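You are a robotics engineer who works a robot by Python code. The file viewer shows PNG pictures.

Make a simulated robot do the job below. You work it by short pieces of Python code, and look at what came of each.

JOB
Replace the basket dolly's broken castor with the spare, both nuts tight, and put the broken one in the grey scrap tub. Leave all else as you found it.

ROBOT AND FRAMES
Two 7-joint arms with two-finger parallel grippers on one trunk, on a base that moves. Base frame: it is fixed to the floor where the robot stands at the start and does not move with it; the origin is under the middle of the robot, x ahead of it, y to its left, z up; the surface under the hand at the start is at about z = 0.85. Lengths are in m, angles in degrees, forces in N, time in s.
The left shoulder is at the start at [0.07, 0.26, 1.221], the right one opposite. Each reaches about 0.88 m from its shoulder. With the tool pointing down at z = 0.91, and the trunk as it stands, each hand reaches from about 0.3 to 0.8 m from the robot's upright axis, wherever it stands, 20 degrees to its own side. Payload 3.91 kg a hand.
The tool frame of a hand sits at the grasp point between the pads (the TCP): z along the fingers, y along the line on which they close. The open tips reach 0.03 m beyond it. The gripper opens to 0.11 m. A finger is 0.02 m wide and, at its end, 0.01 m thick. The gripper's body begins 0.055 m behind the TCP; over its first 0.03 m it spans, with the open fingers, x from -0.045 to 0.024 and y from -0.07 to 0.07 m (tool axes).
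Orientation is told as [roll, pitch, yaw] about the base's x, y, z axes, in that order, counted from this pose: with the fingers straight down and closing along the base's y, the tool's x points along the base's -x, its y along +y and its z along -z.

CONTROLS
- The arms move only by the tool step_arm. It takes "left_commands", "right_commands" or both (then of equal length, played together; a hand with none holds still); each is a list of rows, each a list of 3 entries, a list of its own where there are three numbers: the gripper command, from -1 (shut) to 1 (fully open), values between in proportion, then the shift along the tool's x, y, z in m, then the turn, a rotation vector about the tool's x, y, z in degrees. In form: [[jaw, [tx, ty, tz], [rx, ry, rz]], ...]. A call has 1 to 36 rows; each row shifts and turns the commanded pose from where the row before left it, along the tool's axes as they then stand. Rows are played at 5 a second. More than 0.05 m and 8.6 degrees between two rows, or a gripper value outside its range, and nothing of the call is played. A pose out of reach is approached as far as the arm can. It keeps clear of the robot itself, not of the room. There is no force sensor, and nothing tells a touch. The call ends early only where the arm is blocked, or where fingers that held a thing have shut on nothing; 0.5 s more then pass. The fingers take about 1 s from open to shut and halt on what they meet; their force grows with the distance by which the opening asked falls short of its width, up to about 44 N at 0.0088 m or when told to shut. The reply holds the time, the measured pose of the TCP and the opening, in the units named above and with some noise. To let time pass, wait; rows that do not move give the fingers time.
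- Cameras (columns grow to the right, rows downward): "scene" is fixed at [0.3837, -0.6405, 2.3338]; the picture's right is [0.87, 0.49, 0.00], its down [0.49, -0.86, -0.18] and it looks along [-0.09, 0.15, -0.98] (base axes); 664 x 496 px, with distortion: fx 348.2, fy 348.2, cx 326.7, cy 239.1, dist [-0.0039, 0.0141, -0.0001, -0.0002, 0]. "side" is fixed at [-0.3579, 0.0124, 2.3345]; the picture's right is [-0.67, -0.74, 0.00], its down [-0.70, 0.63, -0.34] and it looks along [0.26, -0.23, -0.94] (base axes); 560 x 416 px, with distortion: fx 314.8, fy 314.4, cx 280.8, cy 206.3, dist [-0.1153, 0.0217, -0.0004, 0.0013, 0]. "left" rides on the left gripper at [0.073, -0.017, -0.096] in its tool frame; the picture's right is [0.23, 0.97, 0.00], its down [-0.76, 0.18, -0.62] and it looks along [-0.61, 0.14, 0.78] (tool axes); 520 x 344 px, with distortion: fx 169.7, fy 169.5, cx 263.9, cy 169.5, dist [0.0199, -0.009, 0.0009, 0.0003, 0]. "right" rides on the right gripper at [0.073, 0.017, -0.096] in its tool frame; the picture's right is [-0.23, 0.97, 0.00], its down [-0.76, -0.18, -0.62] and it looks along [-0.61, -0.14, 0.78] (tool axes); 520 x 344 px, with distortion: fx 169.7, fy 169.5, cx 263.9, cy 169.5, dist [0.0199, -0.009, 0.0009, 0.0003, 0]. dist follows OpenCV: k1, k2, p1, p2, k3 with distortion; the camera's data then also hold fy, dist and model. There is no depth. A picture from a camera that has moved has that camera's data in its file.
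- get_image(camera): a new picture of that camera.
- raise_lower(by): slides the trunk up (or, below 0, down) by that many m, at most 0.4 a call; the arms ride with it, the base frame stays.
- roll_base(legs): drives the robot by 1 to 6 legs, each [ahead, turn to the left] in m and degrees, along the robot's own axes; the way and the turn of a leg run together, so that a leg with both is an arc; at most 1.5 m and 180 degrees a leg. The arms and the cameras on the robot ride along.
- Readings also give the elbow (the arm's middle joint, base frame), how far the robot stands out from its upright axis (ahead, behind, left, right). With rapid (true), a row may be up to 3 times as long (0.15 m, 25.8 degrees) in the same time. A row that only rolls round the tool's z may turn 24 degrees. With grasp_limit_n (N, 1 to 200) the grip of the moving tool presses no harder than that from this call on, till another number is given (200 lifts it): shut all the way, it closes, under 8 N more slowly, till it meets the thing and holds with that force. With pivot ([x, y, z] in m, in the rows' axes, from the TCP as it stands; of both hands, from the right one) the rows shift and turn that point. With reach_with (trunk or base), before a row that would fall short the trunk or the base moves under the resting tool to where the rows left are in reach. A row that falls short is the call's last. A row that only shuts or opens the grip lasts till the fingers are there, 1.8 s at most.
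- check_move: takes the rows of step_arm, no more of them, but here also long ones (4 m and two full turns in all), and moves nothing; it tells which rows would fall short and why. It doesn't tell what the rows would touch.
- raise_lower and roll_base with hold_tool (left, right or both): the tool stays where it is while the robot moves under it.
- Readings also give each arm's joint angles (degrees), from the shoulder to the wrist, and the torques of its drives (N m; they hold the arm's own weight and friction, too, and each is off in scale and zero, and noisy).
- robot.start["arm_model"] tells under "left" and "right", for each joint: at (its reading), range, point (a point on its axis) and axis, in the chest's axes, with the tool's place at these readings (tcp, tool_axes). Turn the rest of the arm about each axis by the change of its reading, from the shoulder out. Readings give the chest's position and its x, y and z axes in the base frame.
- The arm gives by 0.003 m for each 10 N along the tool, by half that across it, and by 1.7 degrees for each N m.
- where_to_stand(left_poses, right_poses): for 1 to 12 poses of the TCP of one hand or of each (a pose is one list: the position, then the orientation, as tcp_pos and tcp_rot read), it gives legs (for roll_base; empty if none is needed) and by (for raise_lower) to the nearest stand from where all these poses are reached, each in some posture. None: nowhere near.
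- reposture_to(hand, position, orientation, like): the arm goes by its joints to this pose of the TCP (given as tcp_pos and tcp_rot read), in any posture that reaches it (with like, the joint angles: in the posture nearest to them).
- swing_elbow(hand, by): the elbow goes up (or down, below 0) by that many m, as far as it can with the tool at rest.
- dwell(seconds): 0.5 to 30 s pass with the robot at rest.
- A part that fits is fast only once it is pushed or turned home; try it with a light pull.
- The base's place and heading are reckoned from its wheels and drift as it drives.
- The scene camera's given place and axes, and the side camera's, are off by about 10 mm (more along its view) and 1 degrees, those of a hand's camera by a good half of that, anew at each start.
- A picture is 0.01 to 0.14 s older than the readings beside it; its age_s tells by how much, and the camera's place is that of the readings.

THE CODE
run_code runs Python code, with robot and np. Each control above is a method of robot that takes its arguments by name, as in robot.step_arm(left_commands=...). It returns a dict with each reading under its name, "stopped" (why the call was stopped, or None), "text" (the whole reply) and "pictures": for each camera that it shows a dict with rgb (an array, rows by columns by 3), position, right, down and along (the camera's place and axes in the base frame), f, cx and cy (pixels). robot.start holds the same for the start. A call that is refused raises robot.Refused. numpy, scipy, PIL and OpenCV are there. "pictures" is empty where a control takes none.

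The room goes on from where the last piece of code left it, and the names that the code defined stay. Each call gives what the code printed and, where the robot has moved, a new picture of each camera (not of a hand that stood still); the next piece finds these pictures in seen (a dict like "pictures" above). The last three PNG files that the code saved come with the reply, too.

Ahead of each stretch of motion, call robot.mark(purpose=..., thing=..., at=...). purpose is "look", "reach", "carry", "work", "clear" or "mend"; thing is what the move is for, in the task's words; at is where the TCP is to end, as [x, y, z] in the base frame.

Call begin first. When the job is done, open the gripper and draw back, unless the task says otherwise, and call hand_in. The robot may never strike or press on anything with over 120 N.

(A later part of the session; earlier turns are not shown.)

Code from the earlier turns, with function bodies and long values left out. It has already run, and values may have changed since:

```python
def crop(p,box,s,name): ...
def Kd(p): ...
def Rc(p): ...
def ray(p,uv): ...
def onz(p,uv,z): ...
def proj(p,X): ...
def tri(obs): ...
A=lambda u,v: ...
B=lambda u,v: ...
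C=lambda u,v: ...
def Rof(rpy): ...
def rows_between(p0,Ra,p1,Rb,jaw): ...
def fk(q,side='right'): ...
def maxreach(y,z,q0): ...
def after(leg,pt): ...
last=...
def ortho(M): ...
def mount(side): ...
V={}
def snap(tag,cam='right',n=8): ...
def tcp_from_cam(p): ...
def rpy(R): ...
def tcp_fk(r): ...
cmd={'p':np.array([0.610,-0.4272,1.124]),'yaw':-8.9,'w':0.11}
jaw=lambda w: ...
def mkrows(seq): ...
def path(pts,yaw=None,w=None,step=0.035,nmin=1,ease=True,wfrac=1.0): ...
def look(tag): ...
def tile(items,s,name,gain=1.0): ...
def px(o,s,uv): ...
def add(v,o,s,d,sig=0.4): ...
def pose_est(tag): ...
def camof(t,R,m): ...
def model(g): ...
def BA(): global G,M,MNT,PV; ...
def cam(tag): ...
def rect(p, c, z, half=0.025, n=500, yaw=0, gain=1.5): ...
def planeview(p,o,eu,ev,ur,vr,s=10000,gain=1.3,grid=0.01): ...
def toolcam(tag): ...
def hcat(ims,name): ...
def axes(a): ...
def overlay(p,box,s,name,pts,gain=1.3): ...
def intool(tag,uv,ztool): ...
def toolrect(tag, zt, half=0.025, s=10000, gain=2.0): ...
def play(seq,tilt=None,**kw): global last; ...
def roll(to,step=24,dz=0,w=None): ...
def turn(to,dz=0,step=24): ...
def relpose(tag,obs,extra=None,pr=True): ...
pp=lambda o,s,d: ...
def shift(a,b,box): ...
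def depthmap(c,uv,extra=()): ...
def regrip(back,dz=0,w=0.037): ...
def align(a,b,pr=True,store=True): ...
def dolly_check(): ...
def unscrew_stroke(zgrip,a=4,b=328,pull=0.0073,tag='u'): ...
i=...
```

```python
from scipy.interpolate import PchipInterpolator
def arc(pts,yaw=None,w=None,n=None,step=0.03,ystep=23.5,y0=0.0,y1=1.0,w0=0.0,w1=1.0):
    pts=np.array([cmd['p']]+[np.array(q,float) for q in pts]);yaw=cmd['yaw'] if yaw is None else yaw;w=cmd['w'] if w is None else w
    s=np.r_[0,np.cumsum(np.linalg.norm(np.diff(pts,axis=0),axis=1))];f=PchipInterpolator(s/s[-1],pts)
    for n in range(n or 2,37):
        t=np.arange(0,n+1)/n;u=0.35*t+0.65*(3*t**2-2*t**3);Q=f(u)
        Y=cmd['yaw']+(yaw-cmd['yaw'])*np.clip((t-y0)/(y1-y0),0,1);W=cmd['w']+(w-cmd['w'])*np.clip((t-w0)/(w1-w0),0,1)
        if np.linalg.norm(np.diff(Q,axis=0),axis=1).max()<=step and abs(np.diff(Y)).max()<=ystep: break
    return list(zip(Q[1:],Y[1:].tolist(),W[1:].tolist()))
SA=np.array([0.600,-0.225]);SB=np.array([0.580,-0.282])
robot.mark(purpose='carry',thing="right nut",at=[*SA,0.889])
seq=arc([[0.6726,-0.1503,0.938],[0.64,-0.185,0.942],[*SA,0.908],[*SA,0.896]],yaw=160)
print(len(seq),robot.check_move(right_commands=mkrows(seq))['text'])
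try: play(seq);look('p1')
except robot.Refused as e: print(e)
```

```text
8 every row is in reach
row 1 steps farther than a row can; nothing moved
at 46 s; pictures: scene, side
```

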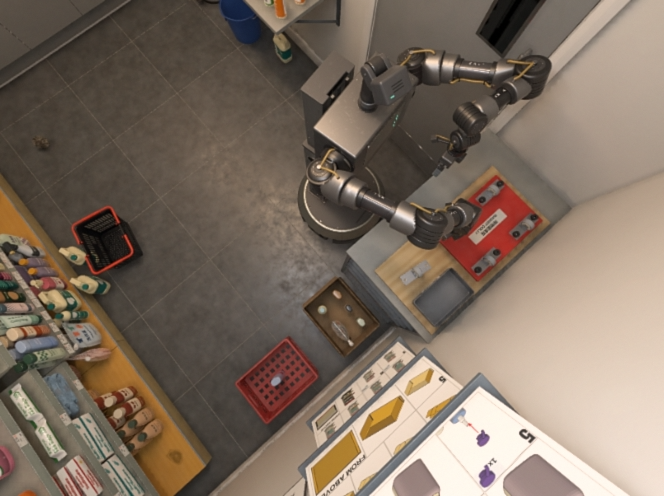

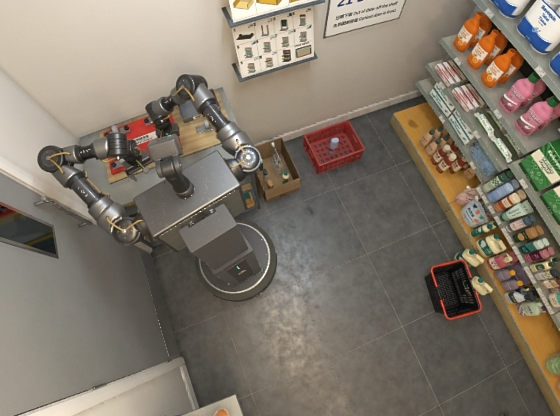

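```python
seq=arc([[0.6726,-0.1503,0.938],[0.64,-0.185,0.942],[*SA,0.908],[*SA,0.896]],yaw=160,ystep=18,y0=0.1)
play(seq,rapid=True);look('p1')
overlay(cam('p1'),(0,0,520,260),3,'a.png',M.values())
hcat([toolrect(v,0.0163,s=12000,gain=2.5) for v in('u5b','p1')],'b.png')
```

```text
cmd [ 0.6   -0.225  0.896] 160.0 | read-cmd mm [ 0.3 -0.7  0.1] fk-cmd [ 0.9 -1.7 -0.5] rot [0.1, 0.0, 160.4] dyaw 0.4 open 0.0264 t 48.4
    q [95.1, 18.9, -110.9, 104.0, -70.3, 0.1, 4.9] tq [23.12, -0.92, 6.74, -0.6, -0.12, 0.03, 0.03] chest [0.139, -0.0107, 1.2199]  
   cam-tcp - cmd mm [-1.   0.6 -0. ] [  0.16   0.05 160.32]
at 48 s; pictures: scene, right, side, a.png, b.png
```

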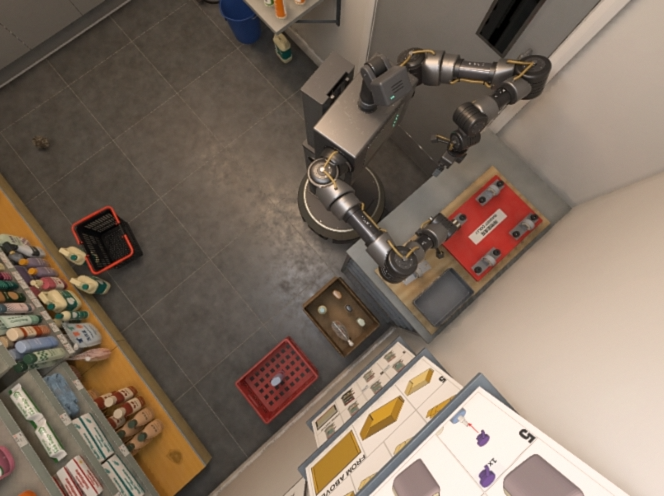

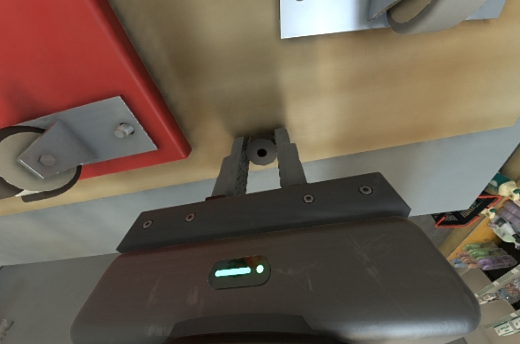

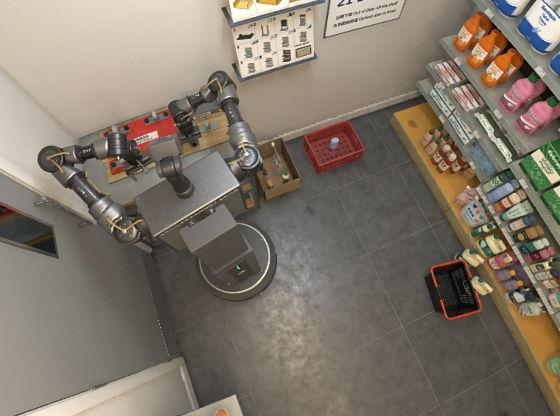

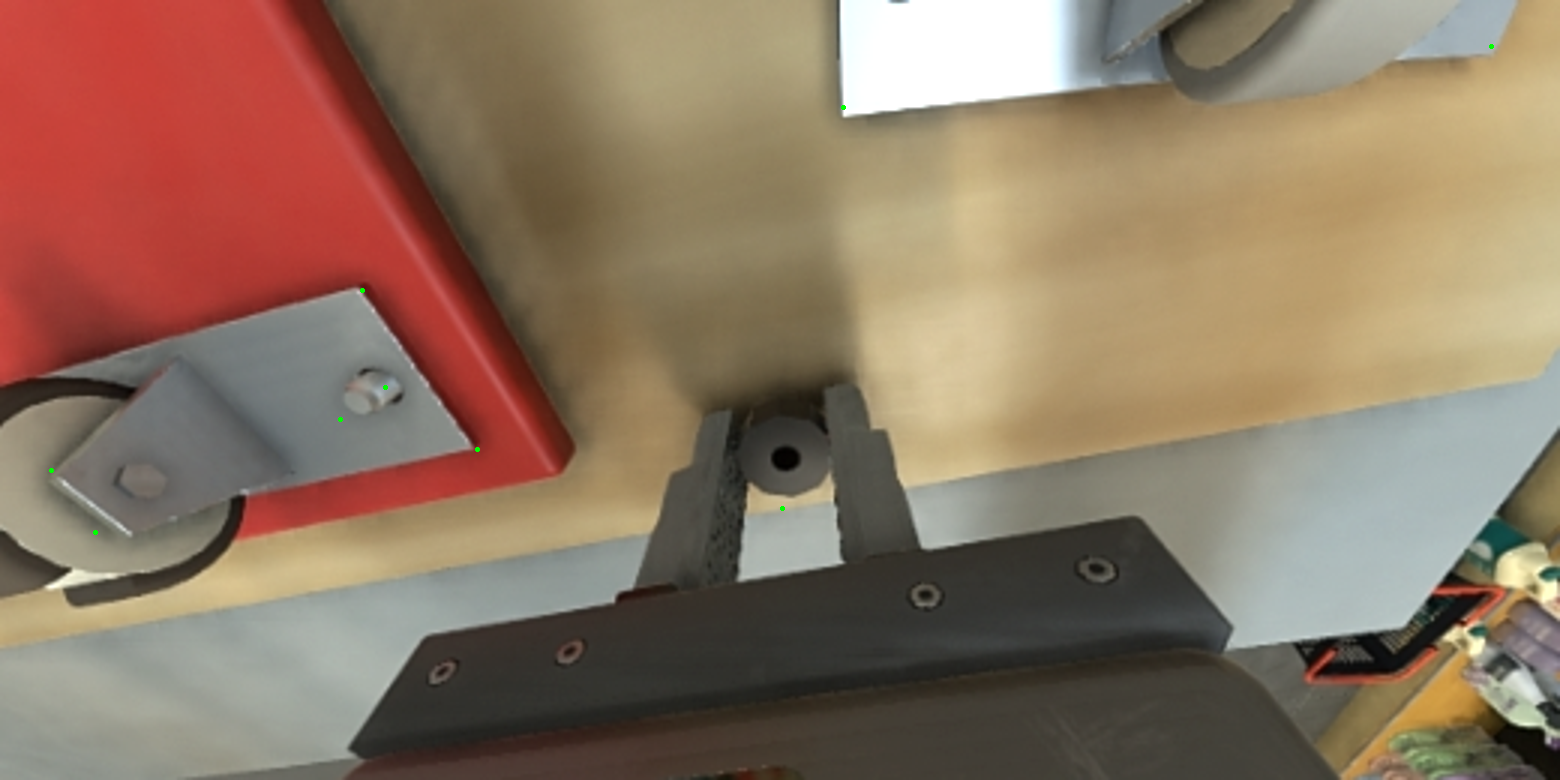

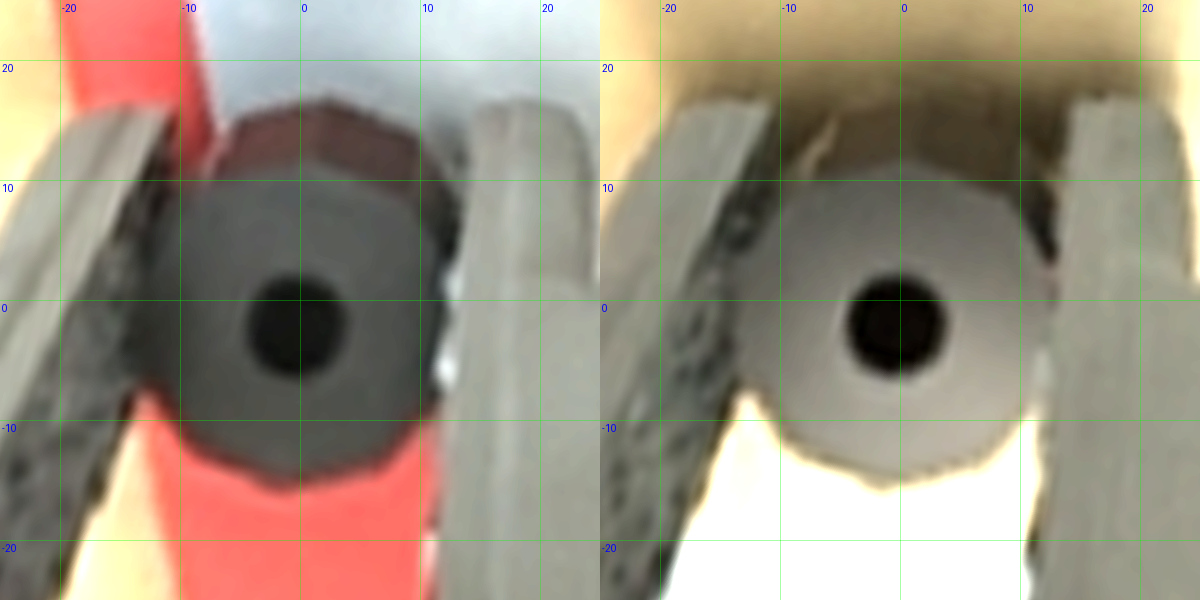

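```python
play([(np.r_[SA,0.891],160,0),(np.r_[SA,0.8885],160,0),(np.r_[SA,0.8885],160,0.037)]);look('p2')
robot.mark(purpose='reach',thing="left nut of the broken castor",at=[0.711,-0.047,0.912])
seq=arc([[*SA,0.915],[0.63,-0.175,0.972],[0.68,-0.09,0.985],[0.708,-0.049,0.968],[0.7103,-0.0462,0.938]],yaw=-2,ystep=18,y0=0.1,step=0.04)
t=robot.check_move(right_commands=mkrows(seq))['text'];print(t)
if t.startswith('every'):
    play(seq,rapid=True);look('w1')
    overlay(cam('w1'),(130,40,390,200),6,'a.png',M.values())
    hcat([toolrect('p2',0.0163,s=12000,gain=2.5),toolrect('w1',tcp_from_cam(V['w1'])[0][2]-0.8963,s=12000)],'b.png')
```

```text
cmd [ 0.6    -0.225   0.8885] 160 | read-cmd mm [-0.1 -1.1  1.4] fk-cmd [ 0.1 -0.   2.6] rot [-0.3, 0.3, 160.3] dyaw 0.3 open 0.0363 t 49.6
    q [94.4, 19.1, -111.0, 104.0, -69.7, -1.0, 4.8] tq [21.22, 0.2, 5.27, -0.55, -0.56, -0.05, 0.0] chest [0.1379, -0.0094, 1.2209]  
   cam-tcp - cmd mm [-0.5  0.8  1.4] [ -0.28   0.36 160.28]
every row is in reach
cmd [ 0.7103 -0.0462  0.938 ] -2.0 | read-cmd mm [ 1.1  2.  -1.5] fk-cmd [0.6 0.3 1. ] rot [0.0, 0.2, -2.0] dyaw 0.0 open 0.0368 t 52.1
    q [96.7, -15.3, -111.9, 53.7, -74.4, 19.2, 153.4] tq [24.84, 1.79, 4.87, -2.17, -0.05, -0.09, 0.03] chest [0.1382, -0.0092, 1.2211]  
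   cam-tcp - cmd mm [ 0.3  2.3 -1.8] [ 0.1   0.27 -1.98]
at 52 s; pictures: scene, right, side, a.png, b.png
```

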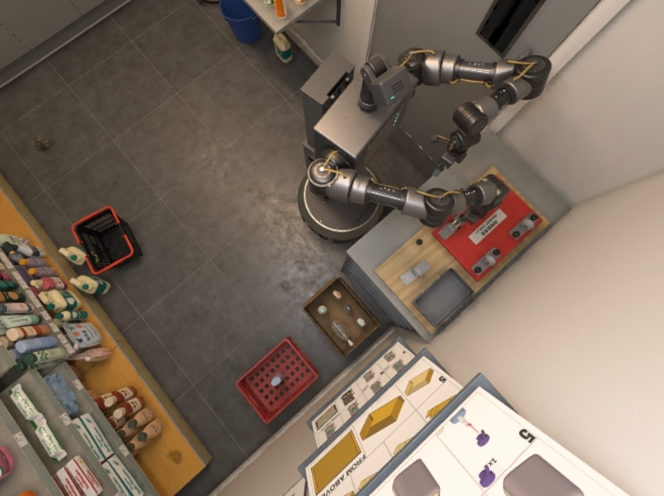

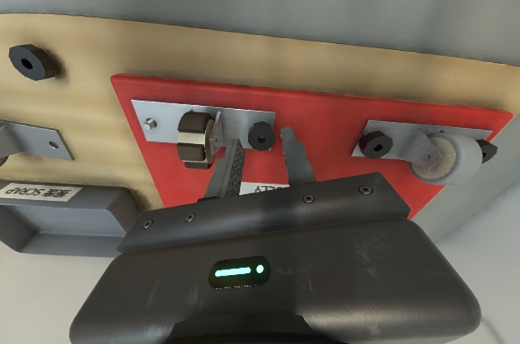

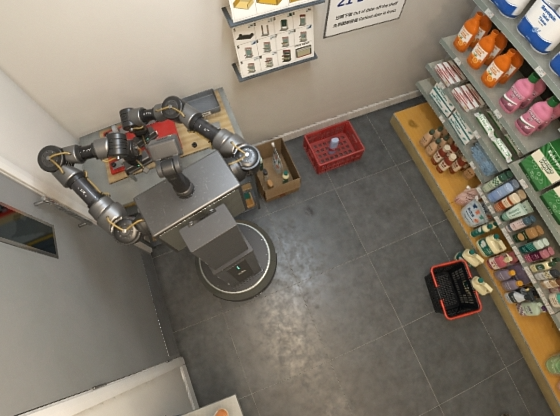

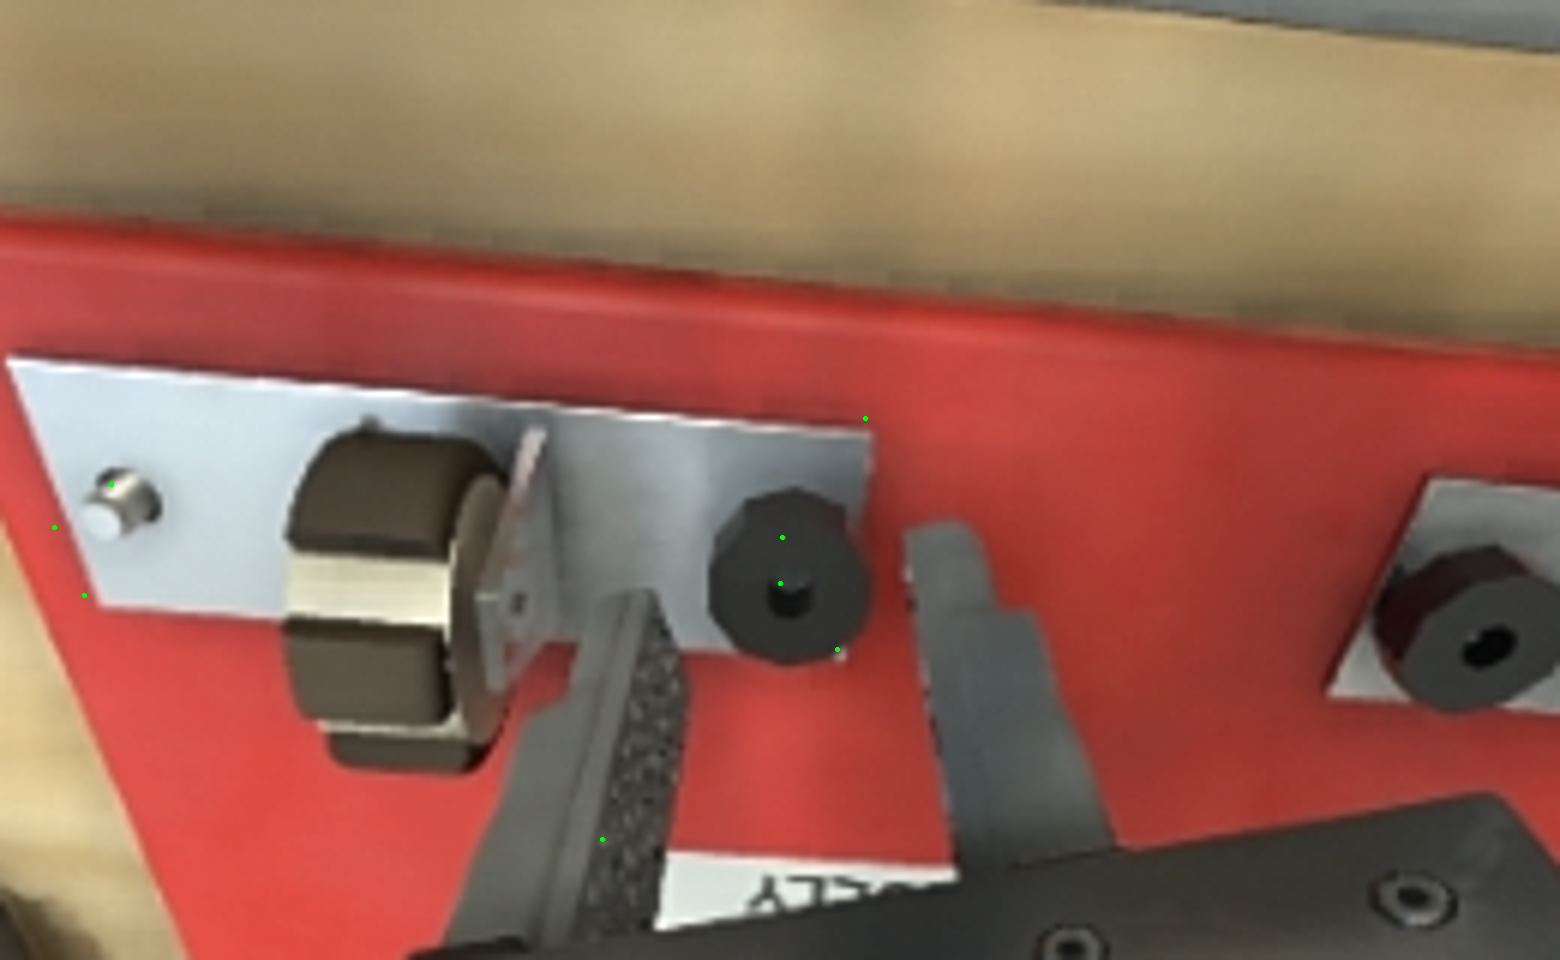

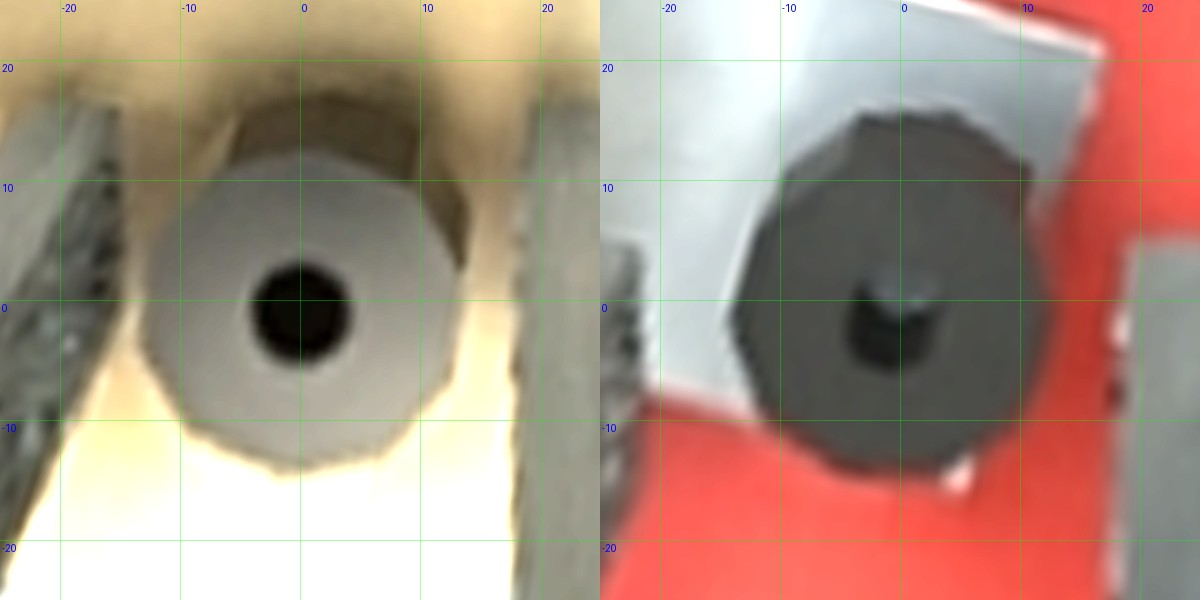

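```python
x=relpose('w1',pp((130,40),6,dict(bNR=(6,354),bNL=(872,432),bFR=(100,605),bFL=(846,659),nL=(790,595))))
tz=tcp_from_cam(V['w1'])[0][2]+x[2];nt=intool('w1',px((130,40),6,(790,595)),tz-M['nL'][2]);d=tcp_from_cam(V['w1'])[1]@nt;print(nt*1e3,d*1e3)
qL=np.r_[cmd['p'][:2]+d[:2],0.9135]
play(path([qL],yaw=16,step=0.012));look('w2')
toolrect('w2',tcp_from_cam(V['w2'])[0][2]-0.8963,s=15000).save('b.png')
overlay(cam('w2'),(60,40,390,200),4.5,'a.png',M.values())
```

```text
w1 tcp in model [ 0.7081 -0.0455  0.9384] delta mm [-2.6 -1.5  2.1] dyaw 0.2 res [-0.2  0.3  0.3  0.1  0.2 -0.3 -0.3 -0.1  0.1 -0.1]
[-2.5669 -0.9592 41.6859] [  2.3373  -0.9686 -41.6992]
cmd [ 0.7126 -0.0472  0.9135] 16.0 | read-cmd mm [ 1.9 -0.7 -1.3] fk-cmd [ 1.  -1.2  0.2] rot [0.1, 0.2, 16.0] dyaw 0.0 open 0.0368 t 53.2
    q [95.3, -16.0, -116.7, 53.1, -69.8, 20.8, 136.7] tq [24.41, 0.68, 4.66, -2.33, 0.0, -0.11, 0.11] chest [0.1382, -0.0096, 1.2211]  
   cam-tcp - cmd mm [ 0.8 -0.9 -1.9] [ 0.09  0.12 15.88]
at 53 s; pictures: scene, right, side, b.png, a.png
```

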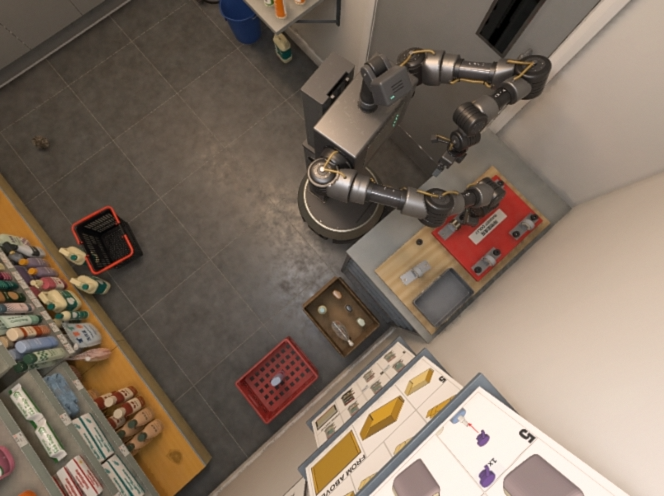

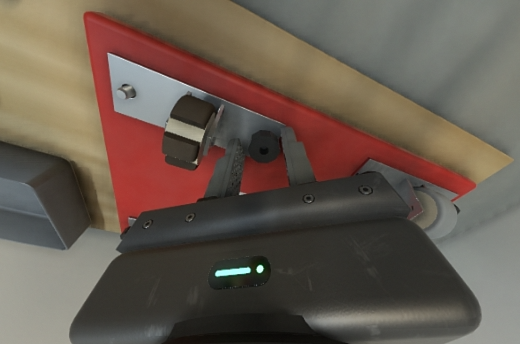

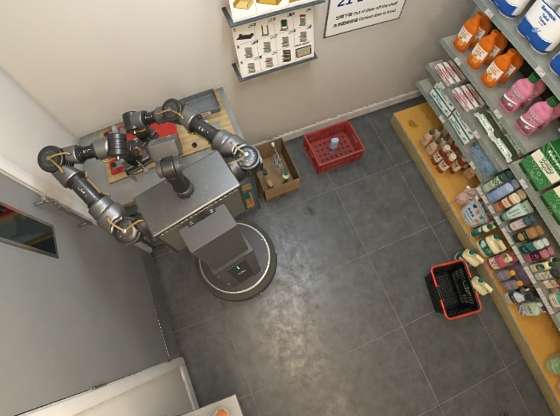

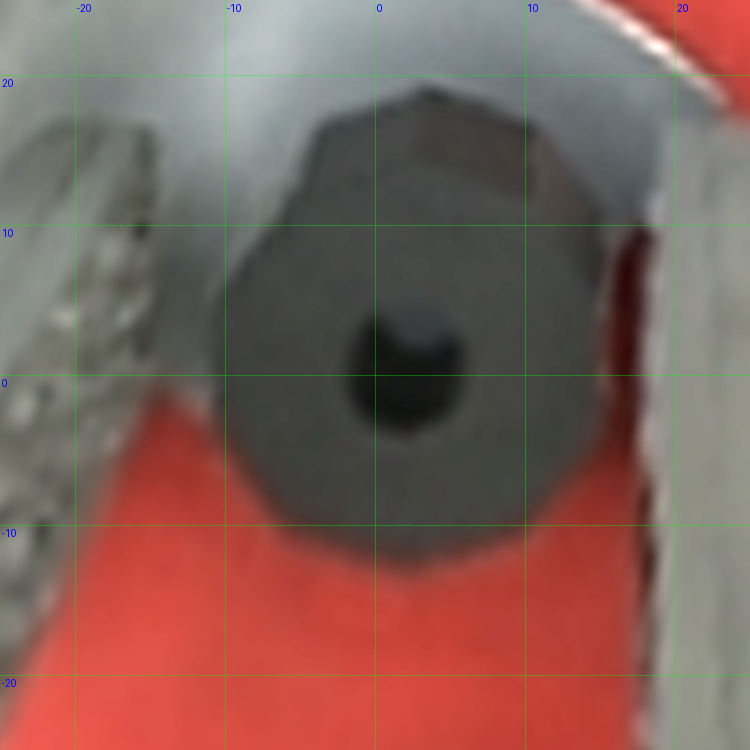

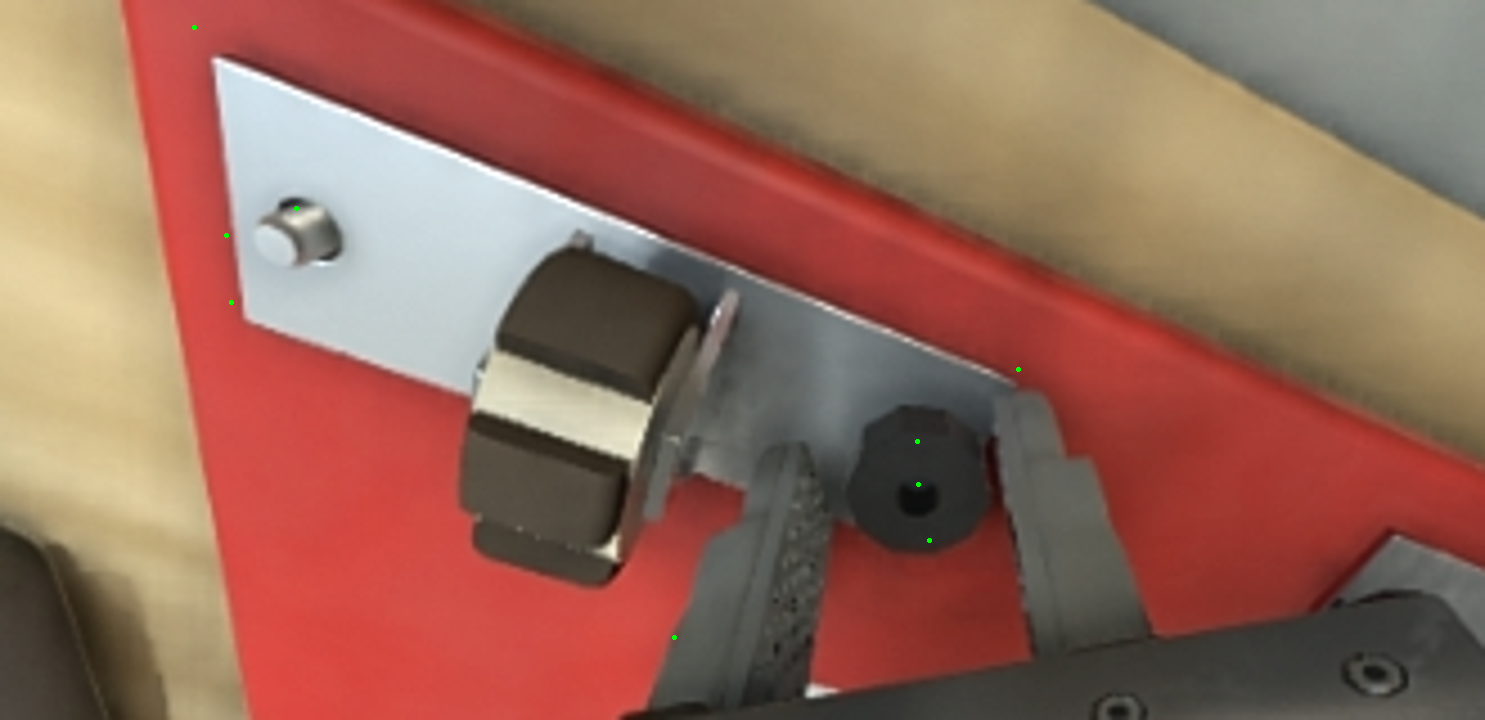

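```python
qL=np.array([0.7123,-0.0455,0.914])
play([(qL,16,0.031),(qL,16,0)]);look('w3')
robot.mark(purpose='work',thing="left nut of the broken castor",at=qL.tolist())
seq=[(qL,28,0),(qL,40,0),(qL,52,0)]+[(qL+[0,0,0.0015*i/11],52+24*i,0) for i in range(1,12)]
print(robot.check_move(right_commands=mkrows(seq))['text'])
play(seq);look('w4');dolly_check()
def stroke(zgrip,a,b,rise,tag,xy=None,extra=0.0):
    w=0.037;p1=cmd['p'].copy();y=cmd['yaw'];n=int(np.ceil(abs(y-a)/24));pg=np.r_[p1[:2] if xy is None else xy,zgrip]
    play([(p1,y,w)]+[(p1+(pg-p1)*i/n,y+(a-y)*i/n,w) for i in range(1,n+1)]+[(pg,a,0)]);look(tag+'a');z0=last['right_tcp_pos'][2]
    n=int(np.ceil(abs(b-a)/24))
    play([(pg+[0,0,rise*i/n+extra*max(0,(i-(n-6))/6)],a+(b-a)*i/n,0) for i in range(1,n+1)]);look(tag+'b')
    print('rise mm %.1f'%((last['right_tcp_pos'][2]-z0)*1e3))
stroke(0.915,-8,316,0.0018,'x2');dolly_check()
hcat([toolrect(v,0.0163,s=8000,gain=2.5) for v in('w3','w4','x2a','x2b')],'a.png')
```

```text
cmd [ 0.7123 -0.0455  0.914 ] 16 | read-cmd mm [ 1.3 -1.6 -0.7] fk-cmd [ 1.5 -2.3  0.1] rot [0.1, 0.0, 16.1] dyaw 0.1 open 0.0262 t 53.8
    q [95.3, -16.4, -116.8, 52.7, -69.9, 21.0, 136.6] tq [25.09, -0.02, 4.42, -3.16, 0.22, -0.03, 0.11] chest [0.1386, -0.0113, 1.2212]  
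   cam-tcp - cmd mm [ 0.8 -1.1 -1.1] [ 0.14  0.12 16.02]
every row is in reach
cmd [ 0.7123 -0.0455  0.9155] 316 | read-cmd mm [ 0.8 -1.7 -0.5] fk-cmd [ 2.2 -1.8 -1.1] rot [0.0, 0.0, -43.9] dyaw 0.1 open 0.0262 t 57.1
    q [101.4, -17.7, -130.3, 60.1, -55.0, 30.0, -151.6] tq [23.45, 1.42, 3.05, -3.33, -0.35, 0.34, 0.0] chest [0.1397, -0.0092, 1.2208]  
   cam-tcp - cmd mm [-0.4 -0.9 -0.2] [  0.19  -0.04 -43.84]
dolly (array([-29.3481, -15.444 ]), 0.47) dolly (array([ 0.0249, -0.1826]), 0.98) 
cmd [ 0.7123 -0.0455  0.915 ] -8 | read-cmd mm [ 0.4 -0.6 -0.9] fk-cmd [-0.2  0.7 -0.5] rot [-0.3, -0.1, -8.0] dyaw 0.0 open 0.0263 t 61.3
    q [92.1, -15.6, -107.8, 49.6, -77.2, 13.2, 155.5] tq [24.32, -0.68, 4.52, -2.07, 0.17, -0.06, 0.0] chest [0.1384, -0.0082, 1.2194]  
   cam-tcp - cmd mm [-1.5  0.4 -1.2] [-0.08  0.05 -8.02]
cmd [ 0.7123 -0.0455  0.9168] 316.0 | read-cmd mm [-0.2 -0.7 -1. ] fk-cmd [-0.5  0.3  0. ] rot [-0.1, 0.0, -43.5] dyaw 0.5 open 0.0261 t 64.6
    q [101.1, -17.8, -129.1, 59.6, -56.5, 29.7, -152.8] tq [25.51, 3.83, 3.61, -4.91, -0.25, -0.53, 0.02] chest [0.1385, -0.0097, 1.2216]  
   cam-tcp - cmd mm [ 0.3  0.7 -1.6] [ -0.02   0.11 -43.49]
rise mm 1.7
dolly (array([-32.2184, -11.9149]), 0.46) dolly (array([-0.0098, -0.2363]), 0.98)
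at 65 s; pictures: scene, right, side, a.png
```

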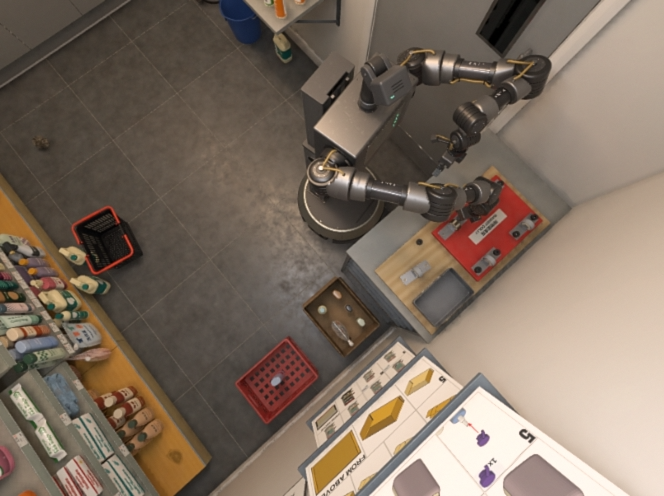

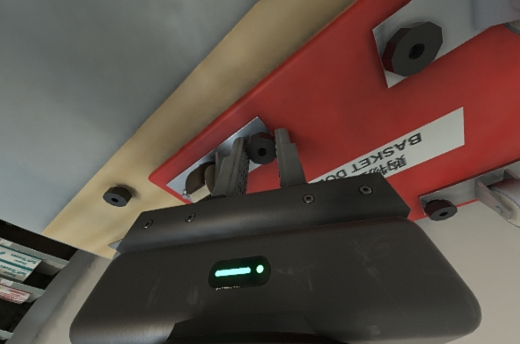

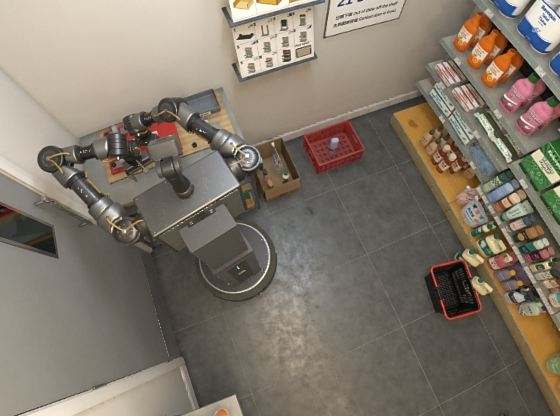

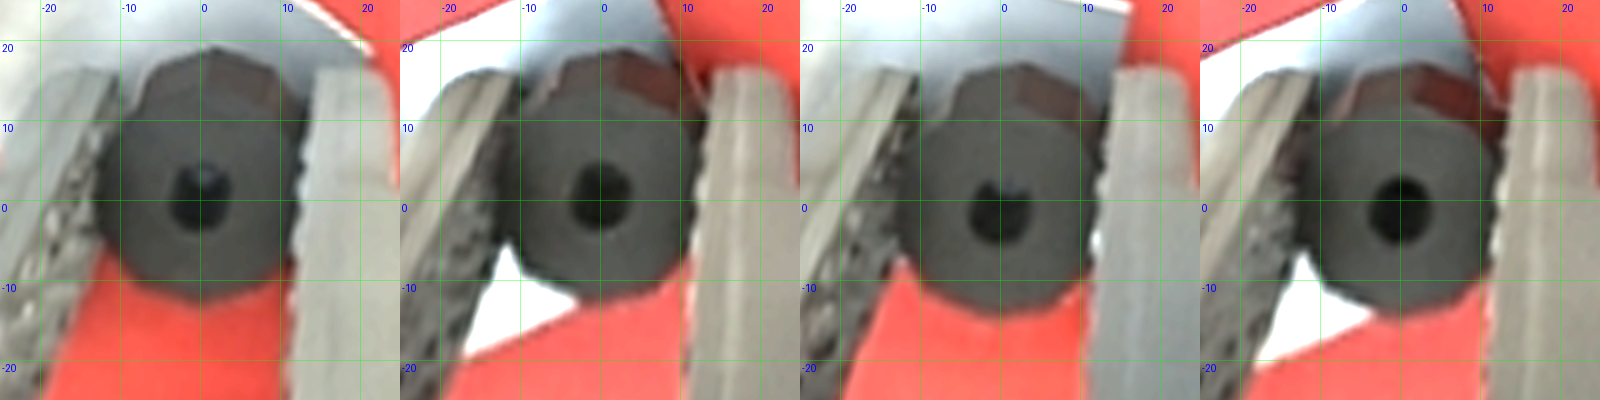

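```python
stroke(0.9162,-8,316,0.0015,'x3',xy=[0.713,-0.0459])
stroke(0.9173,-8,316,0.0015,'x4')
stroke(0.919,-8,316,0.002,'x5',extra=0.004);dolly_check()
hcat([toolrect(v,0.0163,s=8000,gain=2.5) for v in('x3a','x4a','x5a','x5b')],'a.png')
```

```text
cmd [ 0.713  -0.0459  0.9162] -8 | read-cmd mm [ 2.  -1.3 -1.2] fk-cmd [ 0.8 -0.8  0.9] rot [-0.1, -0.1, -8.0] dyaw 0.0 open 0.0262 t 69.2
    q [92.5, -15.8, -109.1, 49.4, -76.3, 14.5, 155.7] tq [24.07, 0.47, 3.96, -2.17, -0.39, -0.05, 0.01] chest [0.1384, -0.0096, 1.2221]  
   cam-tcp - cmd mm [ 1.4 -0.2 -0.3] [-0.06 -0.01 -8.14]
cmd [ 0.713  -0.0459  0.9177] 316.0 | read-cmd mm [ 1.1 -0.8  0.5] fk-cmd [ 0.2 -0.8 -1.2] rot [-0.1, -0.2, -43.8] dyaw 0.2 open 0.0265 t 72.5
    q [102.2, -18.5, -132.7, 60.6, -52.4, 31.6, -149.9] tq [23.02, 0.66, 3.63, -3.35, 0.04, 0.4, 0.02] chest [0.1387, -0.0098, 1.2236]  
   cam-tcp - cmd mm [ 0.7 -1.7 -1.1] [ -0.02  -0.07 -43.76]
rise mm 3.2
cmd [ 0.713  -0.0459  0.9173] -8 | read-cmd mm [ 1.9 -0.2 -0.4] fk-cmd [ 1.1 -1.3 -0.5] rot [0.0, 0.0, -8.0] dyaw 0.0 open 0.0268 t 76.6
    q [91.8, -15.8, -107.1, 48.3, -77.9, 12.8, 154.2] tq [24.04, 0.98, 4.46, -1.51, -0.2, -0.23, 0.04] chest [0.1386, -0.0099, 1.221]  
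   cam-tcp - cmd mm [ 1.  -0.7 -0.8] [-0.07  0.05 -8.05]
cmd [ 0.713  -0.0459  0.9188] 316.0 | read-cmd mm [ 0.8 -1.8  0.3] fk-cmd [ 1.1 -1.8 -0.5] rot [-0.1, -0.2, -43.8] dyaw 0.2 open 0.0268 t 79.9
    q [101.8, -17.9, -130.4, 59.9, -55.1, 30.6, -151.7] tq [24.15, 2.29, 3.74, -3.84, 0.1, -0.26, 0.08] chest [0.1385, -0.0101, 1.2209]  
   cam-tcp - cmd mm [ 1.3 -1.4 -0.1] [ -0.08   0.01 -43.76]
rise mm 2.2
cmd [ 0.713  -0.0459  0.919 ] -8 | read-cmd mm [ 1.4 -0.6  0.2] fk-cmd [ 1.4 -0.4  0.4] rot [-0.3, -0.1, -7.8] dyaw 0.2 open 0.0267 t 84.3
    q [92.8, -16.0, -109.2, 49.3, -76.5, 14.8, 155.4] tq [24.66, 0.25, 4.89, -1.46, 0.28, -0.04, 0.05] chest [0.1391, -0.0097, 1.222]  
   cam-tcp - cmd mm [ 1.8 -0.6 -0.1] [-0.11  0.07 -7.82]
cmd [ 0.713  -0.0459  0.925 ] 316.0 | read-cmd mm [-1.  -0.5  0.2] fk-cmd [ 0.  -0.7  0.7] rot [0.1, 0.0, -43.8] dyaw 0.2 open 0.0267 t 87.7
    q [103.4, -17.9, -131.4, 61.5, -53.3, 31.7, -150.0] tq [23.34, 2.0, 3.42, -4.1, -0.05, 0.02, 0.02] chest [0.1387, -0.0099, 1.2211]  
   cam-tcp - cmd mm [-0.8 -0.5 -0.6] [  0.11   0.04 -43.75]
rise mm 6.0
dolly (array([-29.4848,  -9.5024]), 0.47) dolly (array([ 0.0704, -0.2644]), 0.98)
at 88 s; pictures: scene, right, side, a.png
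```

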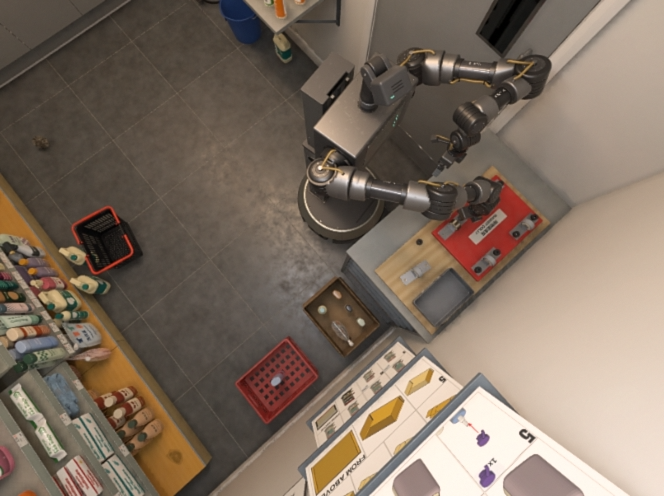

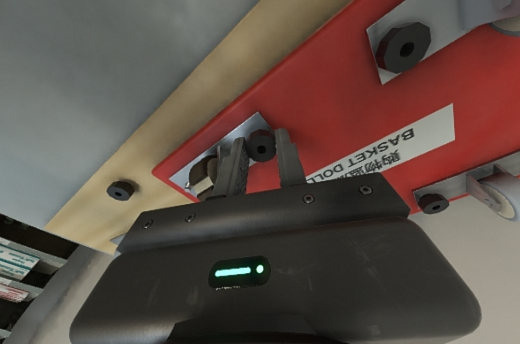

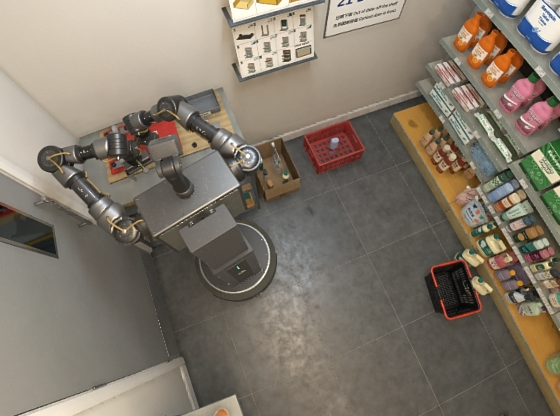

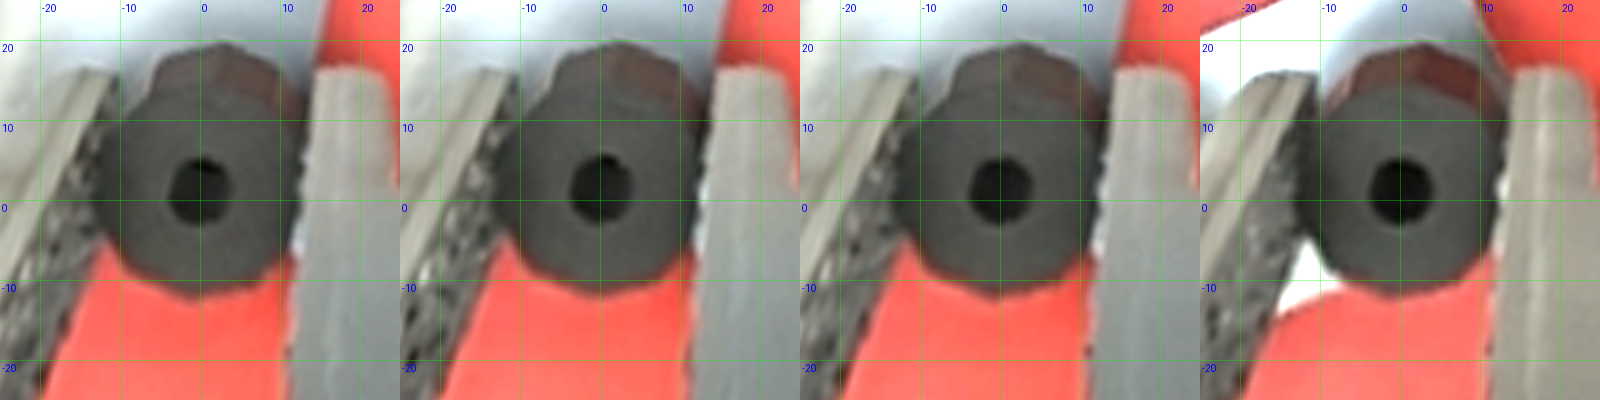

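```python
robot.mark(purpose='carry',thing="left nut",at=[*SB,0.893])
seq=arc([[0.713,-0.0459,0.945],[0.675,-0.045,0.968],[0.63,-0.13,0.968],[0.59,-0.255,0.935],[*SB,0.908],[*SB,0.897]],yaw=136,ystep=18,y0=0.1,step=0.04)
seq+=[(np.r_[SB,0.894],136,0),(np.r_[SB,0.8925],136,0)]
t=robot.check_move(right_commands=mkrows(seq))['text'];print(len(seq),t)
if t.startswith('every'):
    play(seq,rapid=True);look('p3');play([(cmd['p'],136,0.038)]);look('p4')
    hcat([toolrect(v,0.0163,s=12000,gain=2.) for v in('p3','p4')],'a.png')
    CB=np.array([0.6928,-0.098])
    seq=arc([[*SB,0.92],[0.61,-0.225,0.965],[0.675,-0.125,0.992],[*CB,0.975]],yaw=-12,w=0.05,ystep=18,y0=0.1,w0=0.3,step=0.04)
    print(robot.check_move(right_commands=mkrows(seq+[(np.r_[CB,0.955],-18,.05),(np.r_[CB,0.935],-20.5,.05),(np.r_[CB,0.92],-20.5,.05),(np.r_[CB,0.94],-20.5,.05),(np.r_[CB,0.94],-23,.05),(np.r_[CB,0.94],-26,.05)]))['text'])
    dolly_check()
```

```text
16 every row is in reach
cmd [ 0.58   -0.282   0.8925] 136 | read-cmd mm [ 0.4 -0.5  0.3] fk-cmd [ 1.4 -0.7 -0.7] rot [-0.2, 0.2, 136.3] dyaw 0.3 open 0.0267 t 91.2
    q [95.9, 27.7, -113.5, 109.6, -68.6, -2.1, 25.4] tq [21.24, -0.14, 6.06, -0.53, -0.17, -0.07, 0.04] chest [0.1389, -0.0093, 1.2208]  
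   cam-tcp - cmd mm [ 0.8 -1.4 -0.1] [ -0.13   0.19 136.07]
cmd [ 0.58   -0.282   0.8925] 136 | read-cmd mm [ 0.7 -0.8  0. ] fk-cmd [ 1.5 -0.8 -1. ] rot [-0.2, 0.1, 136.2] dyaw 0.2 open 0.0378 t 91.7
    q [95.9, 27.7, -113.5, 109.6, -68.6, -2.1, 25.4] tq [21.57, -0.89, 6.44, -0.14, -0.05, -0.09, 0.05] chest [0.1391, -0.0095, 1.2207]  
   cam-tcp - cmd mm [ 1.1 -1.6 -0.3] [ -0.15   0.15 136.06]
right hand would fall short: row 16 (row 16: joint 5, 7 at its end (1 is at the shoulder); short by 0.003 m and 3.0 degrees; another posture of the arm reaches the last pose; with reach_with the robot looks for a place from which the rows are in reach)
dolly (array([-0.0035, -0.6541]), 1.0) dolly (array([ 0.1952, -0.2793]), 0.99)
at 92 s; pictures: scene, right, side, a.png
```

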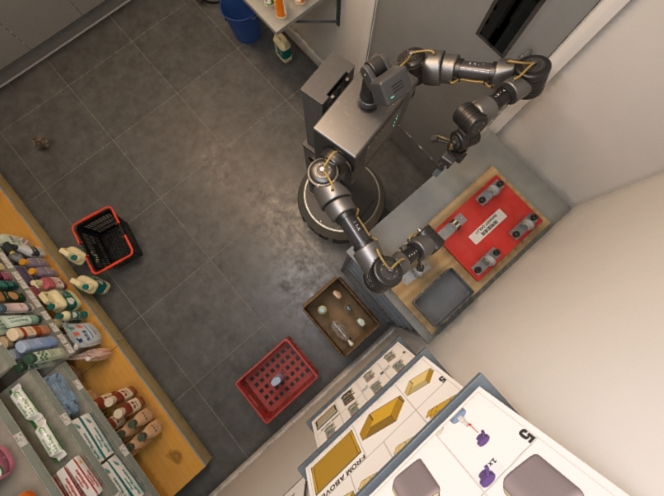

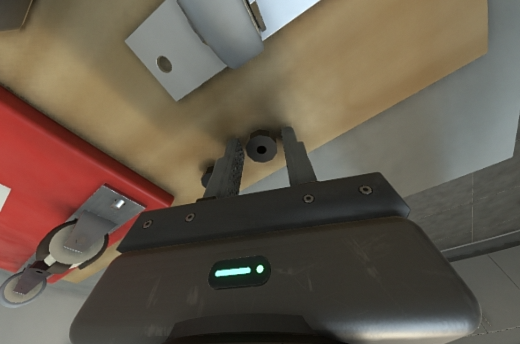

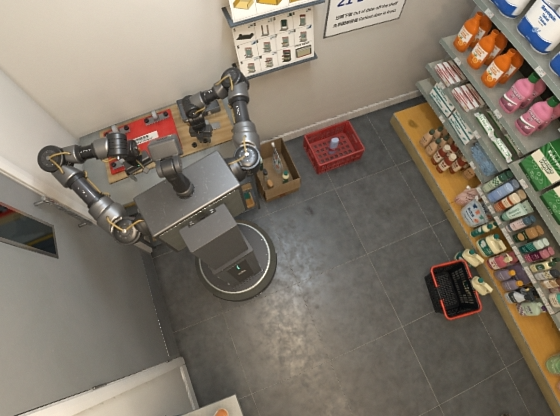

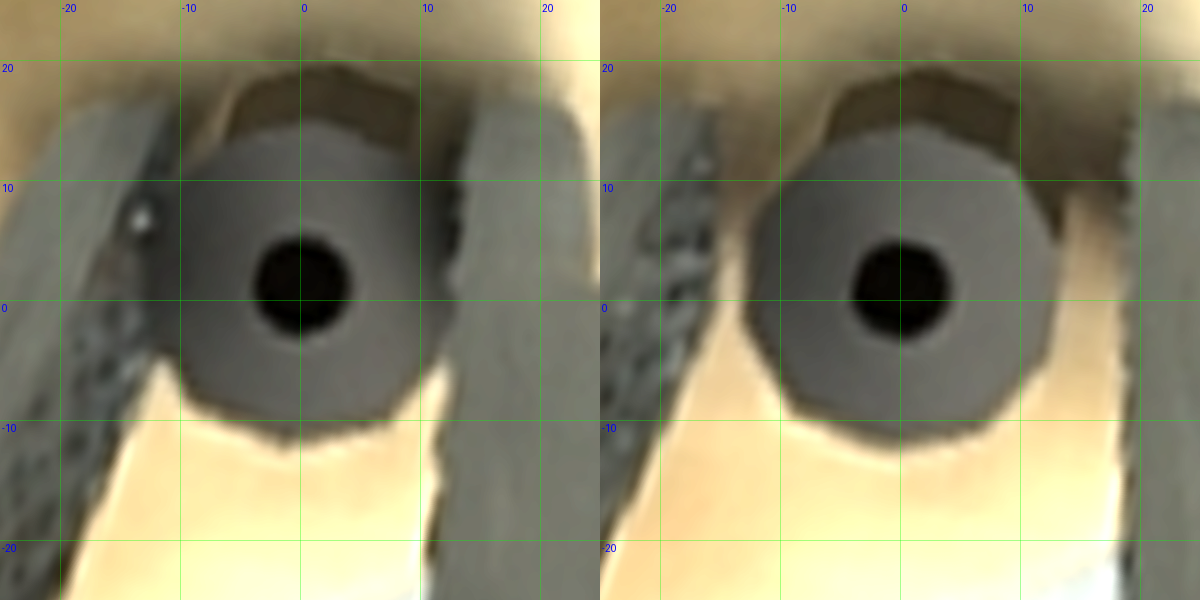

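```python
print(len(seq))
robot.mark(purpose='reach',thing="broken castor",at=[*CB,0.92])
play(seq,rapid=True);look('c1')
overlay(cam('c1'),(170,70,370,190),7,'a.png',M.values())
overlay(cam('c1'),(0,0,200,160),7,'b.png',M.values())
```

```text
10
cmd [ 0.6928 -0.098   0.975 ] -12.0 | read-cmd mm [ 0.  -0.8  0.8] fk-cmd [-0.6 -0.7  0.8] rot [0.1, 0.0, -12.1] dyaw -0.1 open 0.0484 t 94.3
    q [102.5, -4.6, -110.3, 71.7, -73.5, 18.4, 169.8] tq [23.92, 0.85, 5.87, -2.34, 0.05, -0.01, 0.11] chest [0.1371, -0.0103, 1.2212]  
   cam-tcp - cmd mm [-0.7 -0.8 -0.8] [  0.06   0.12 -12.12]
at 94 s; pictures: scene, right, side, a.png, b.png
```

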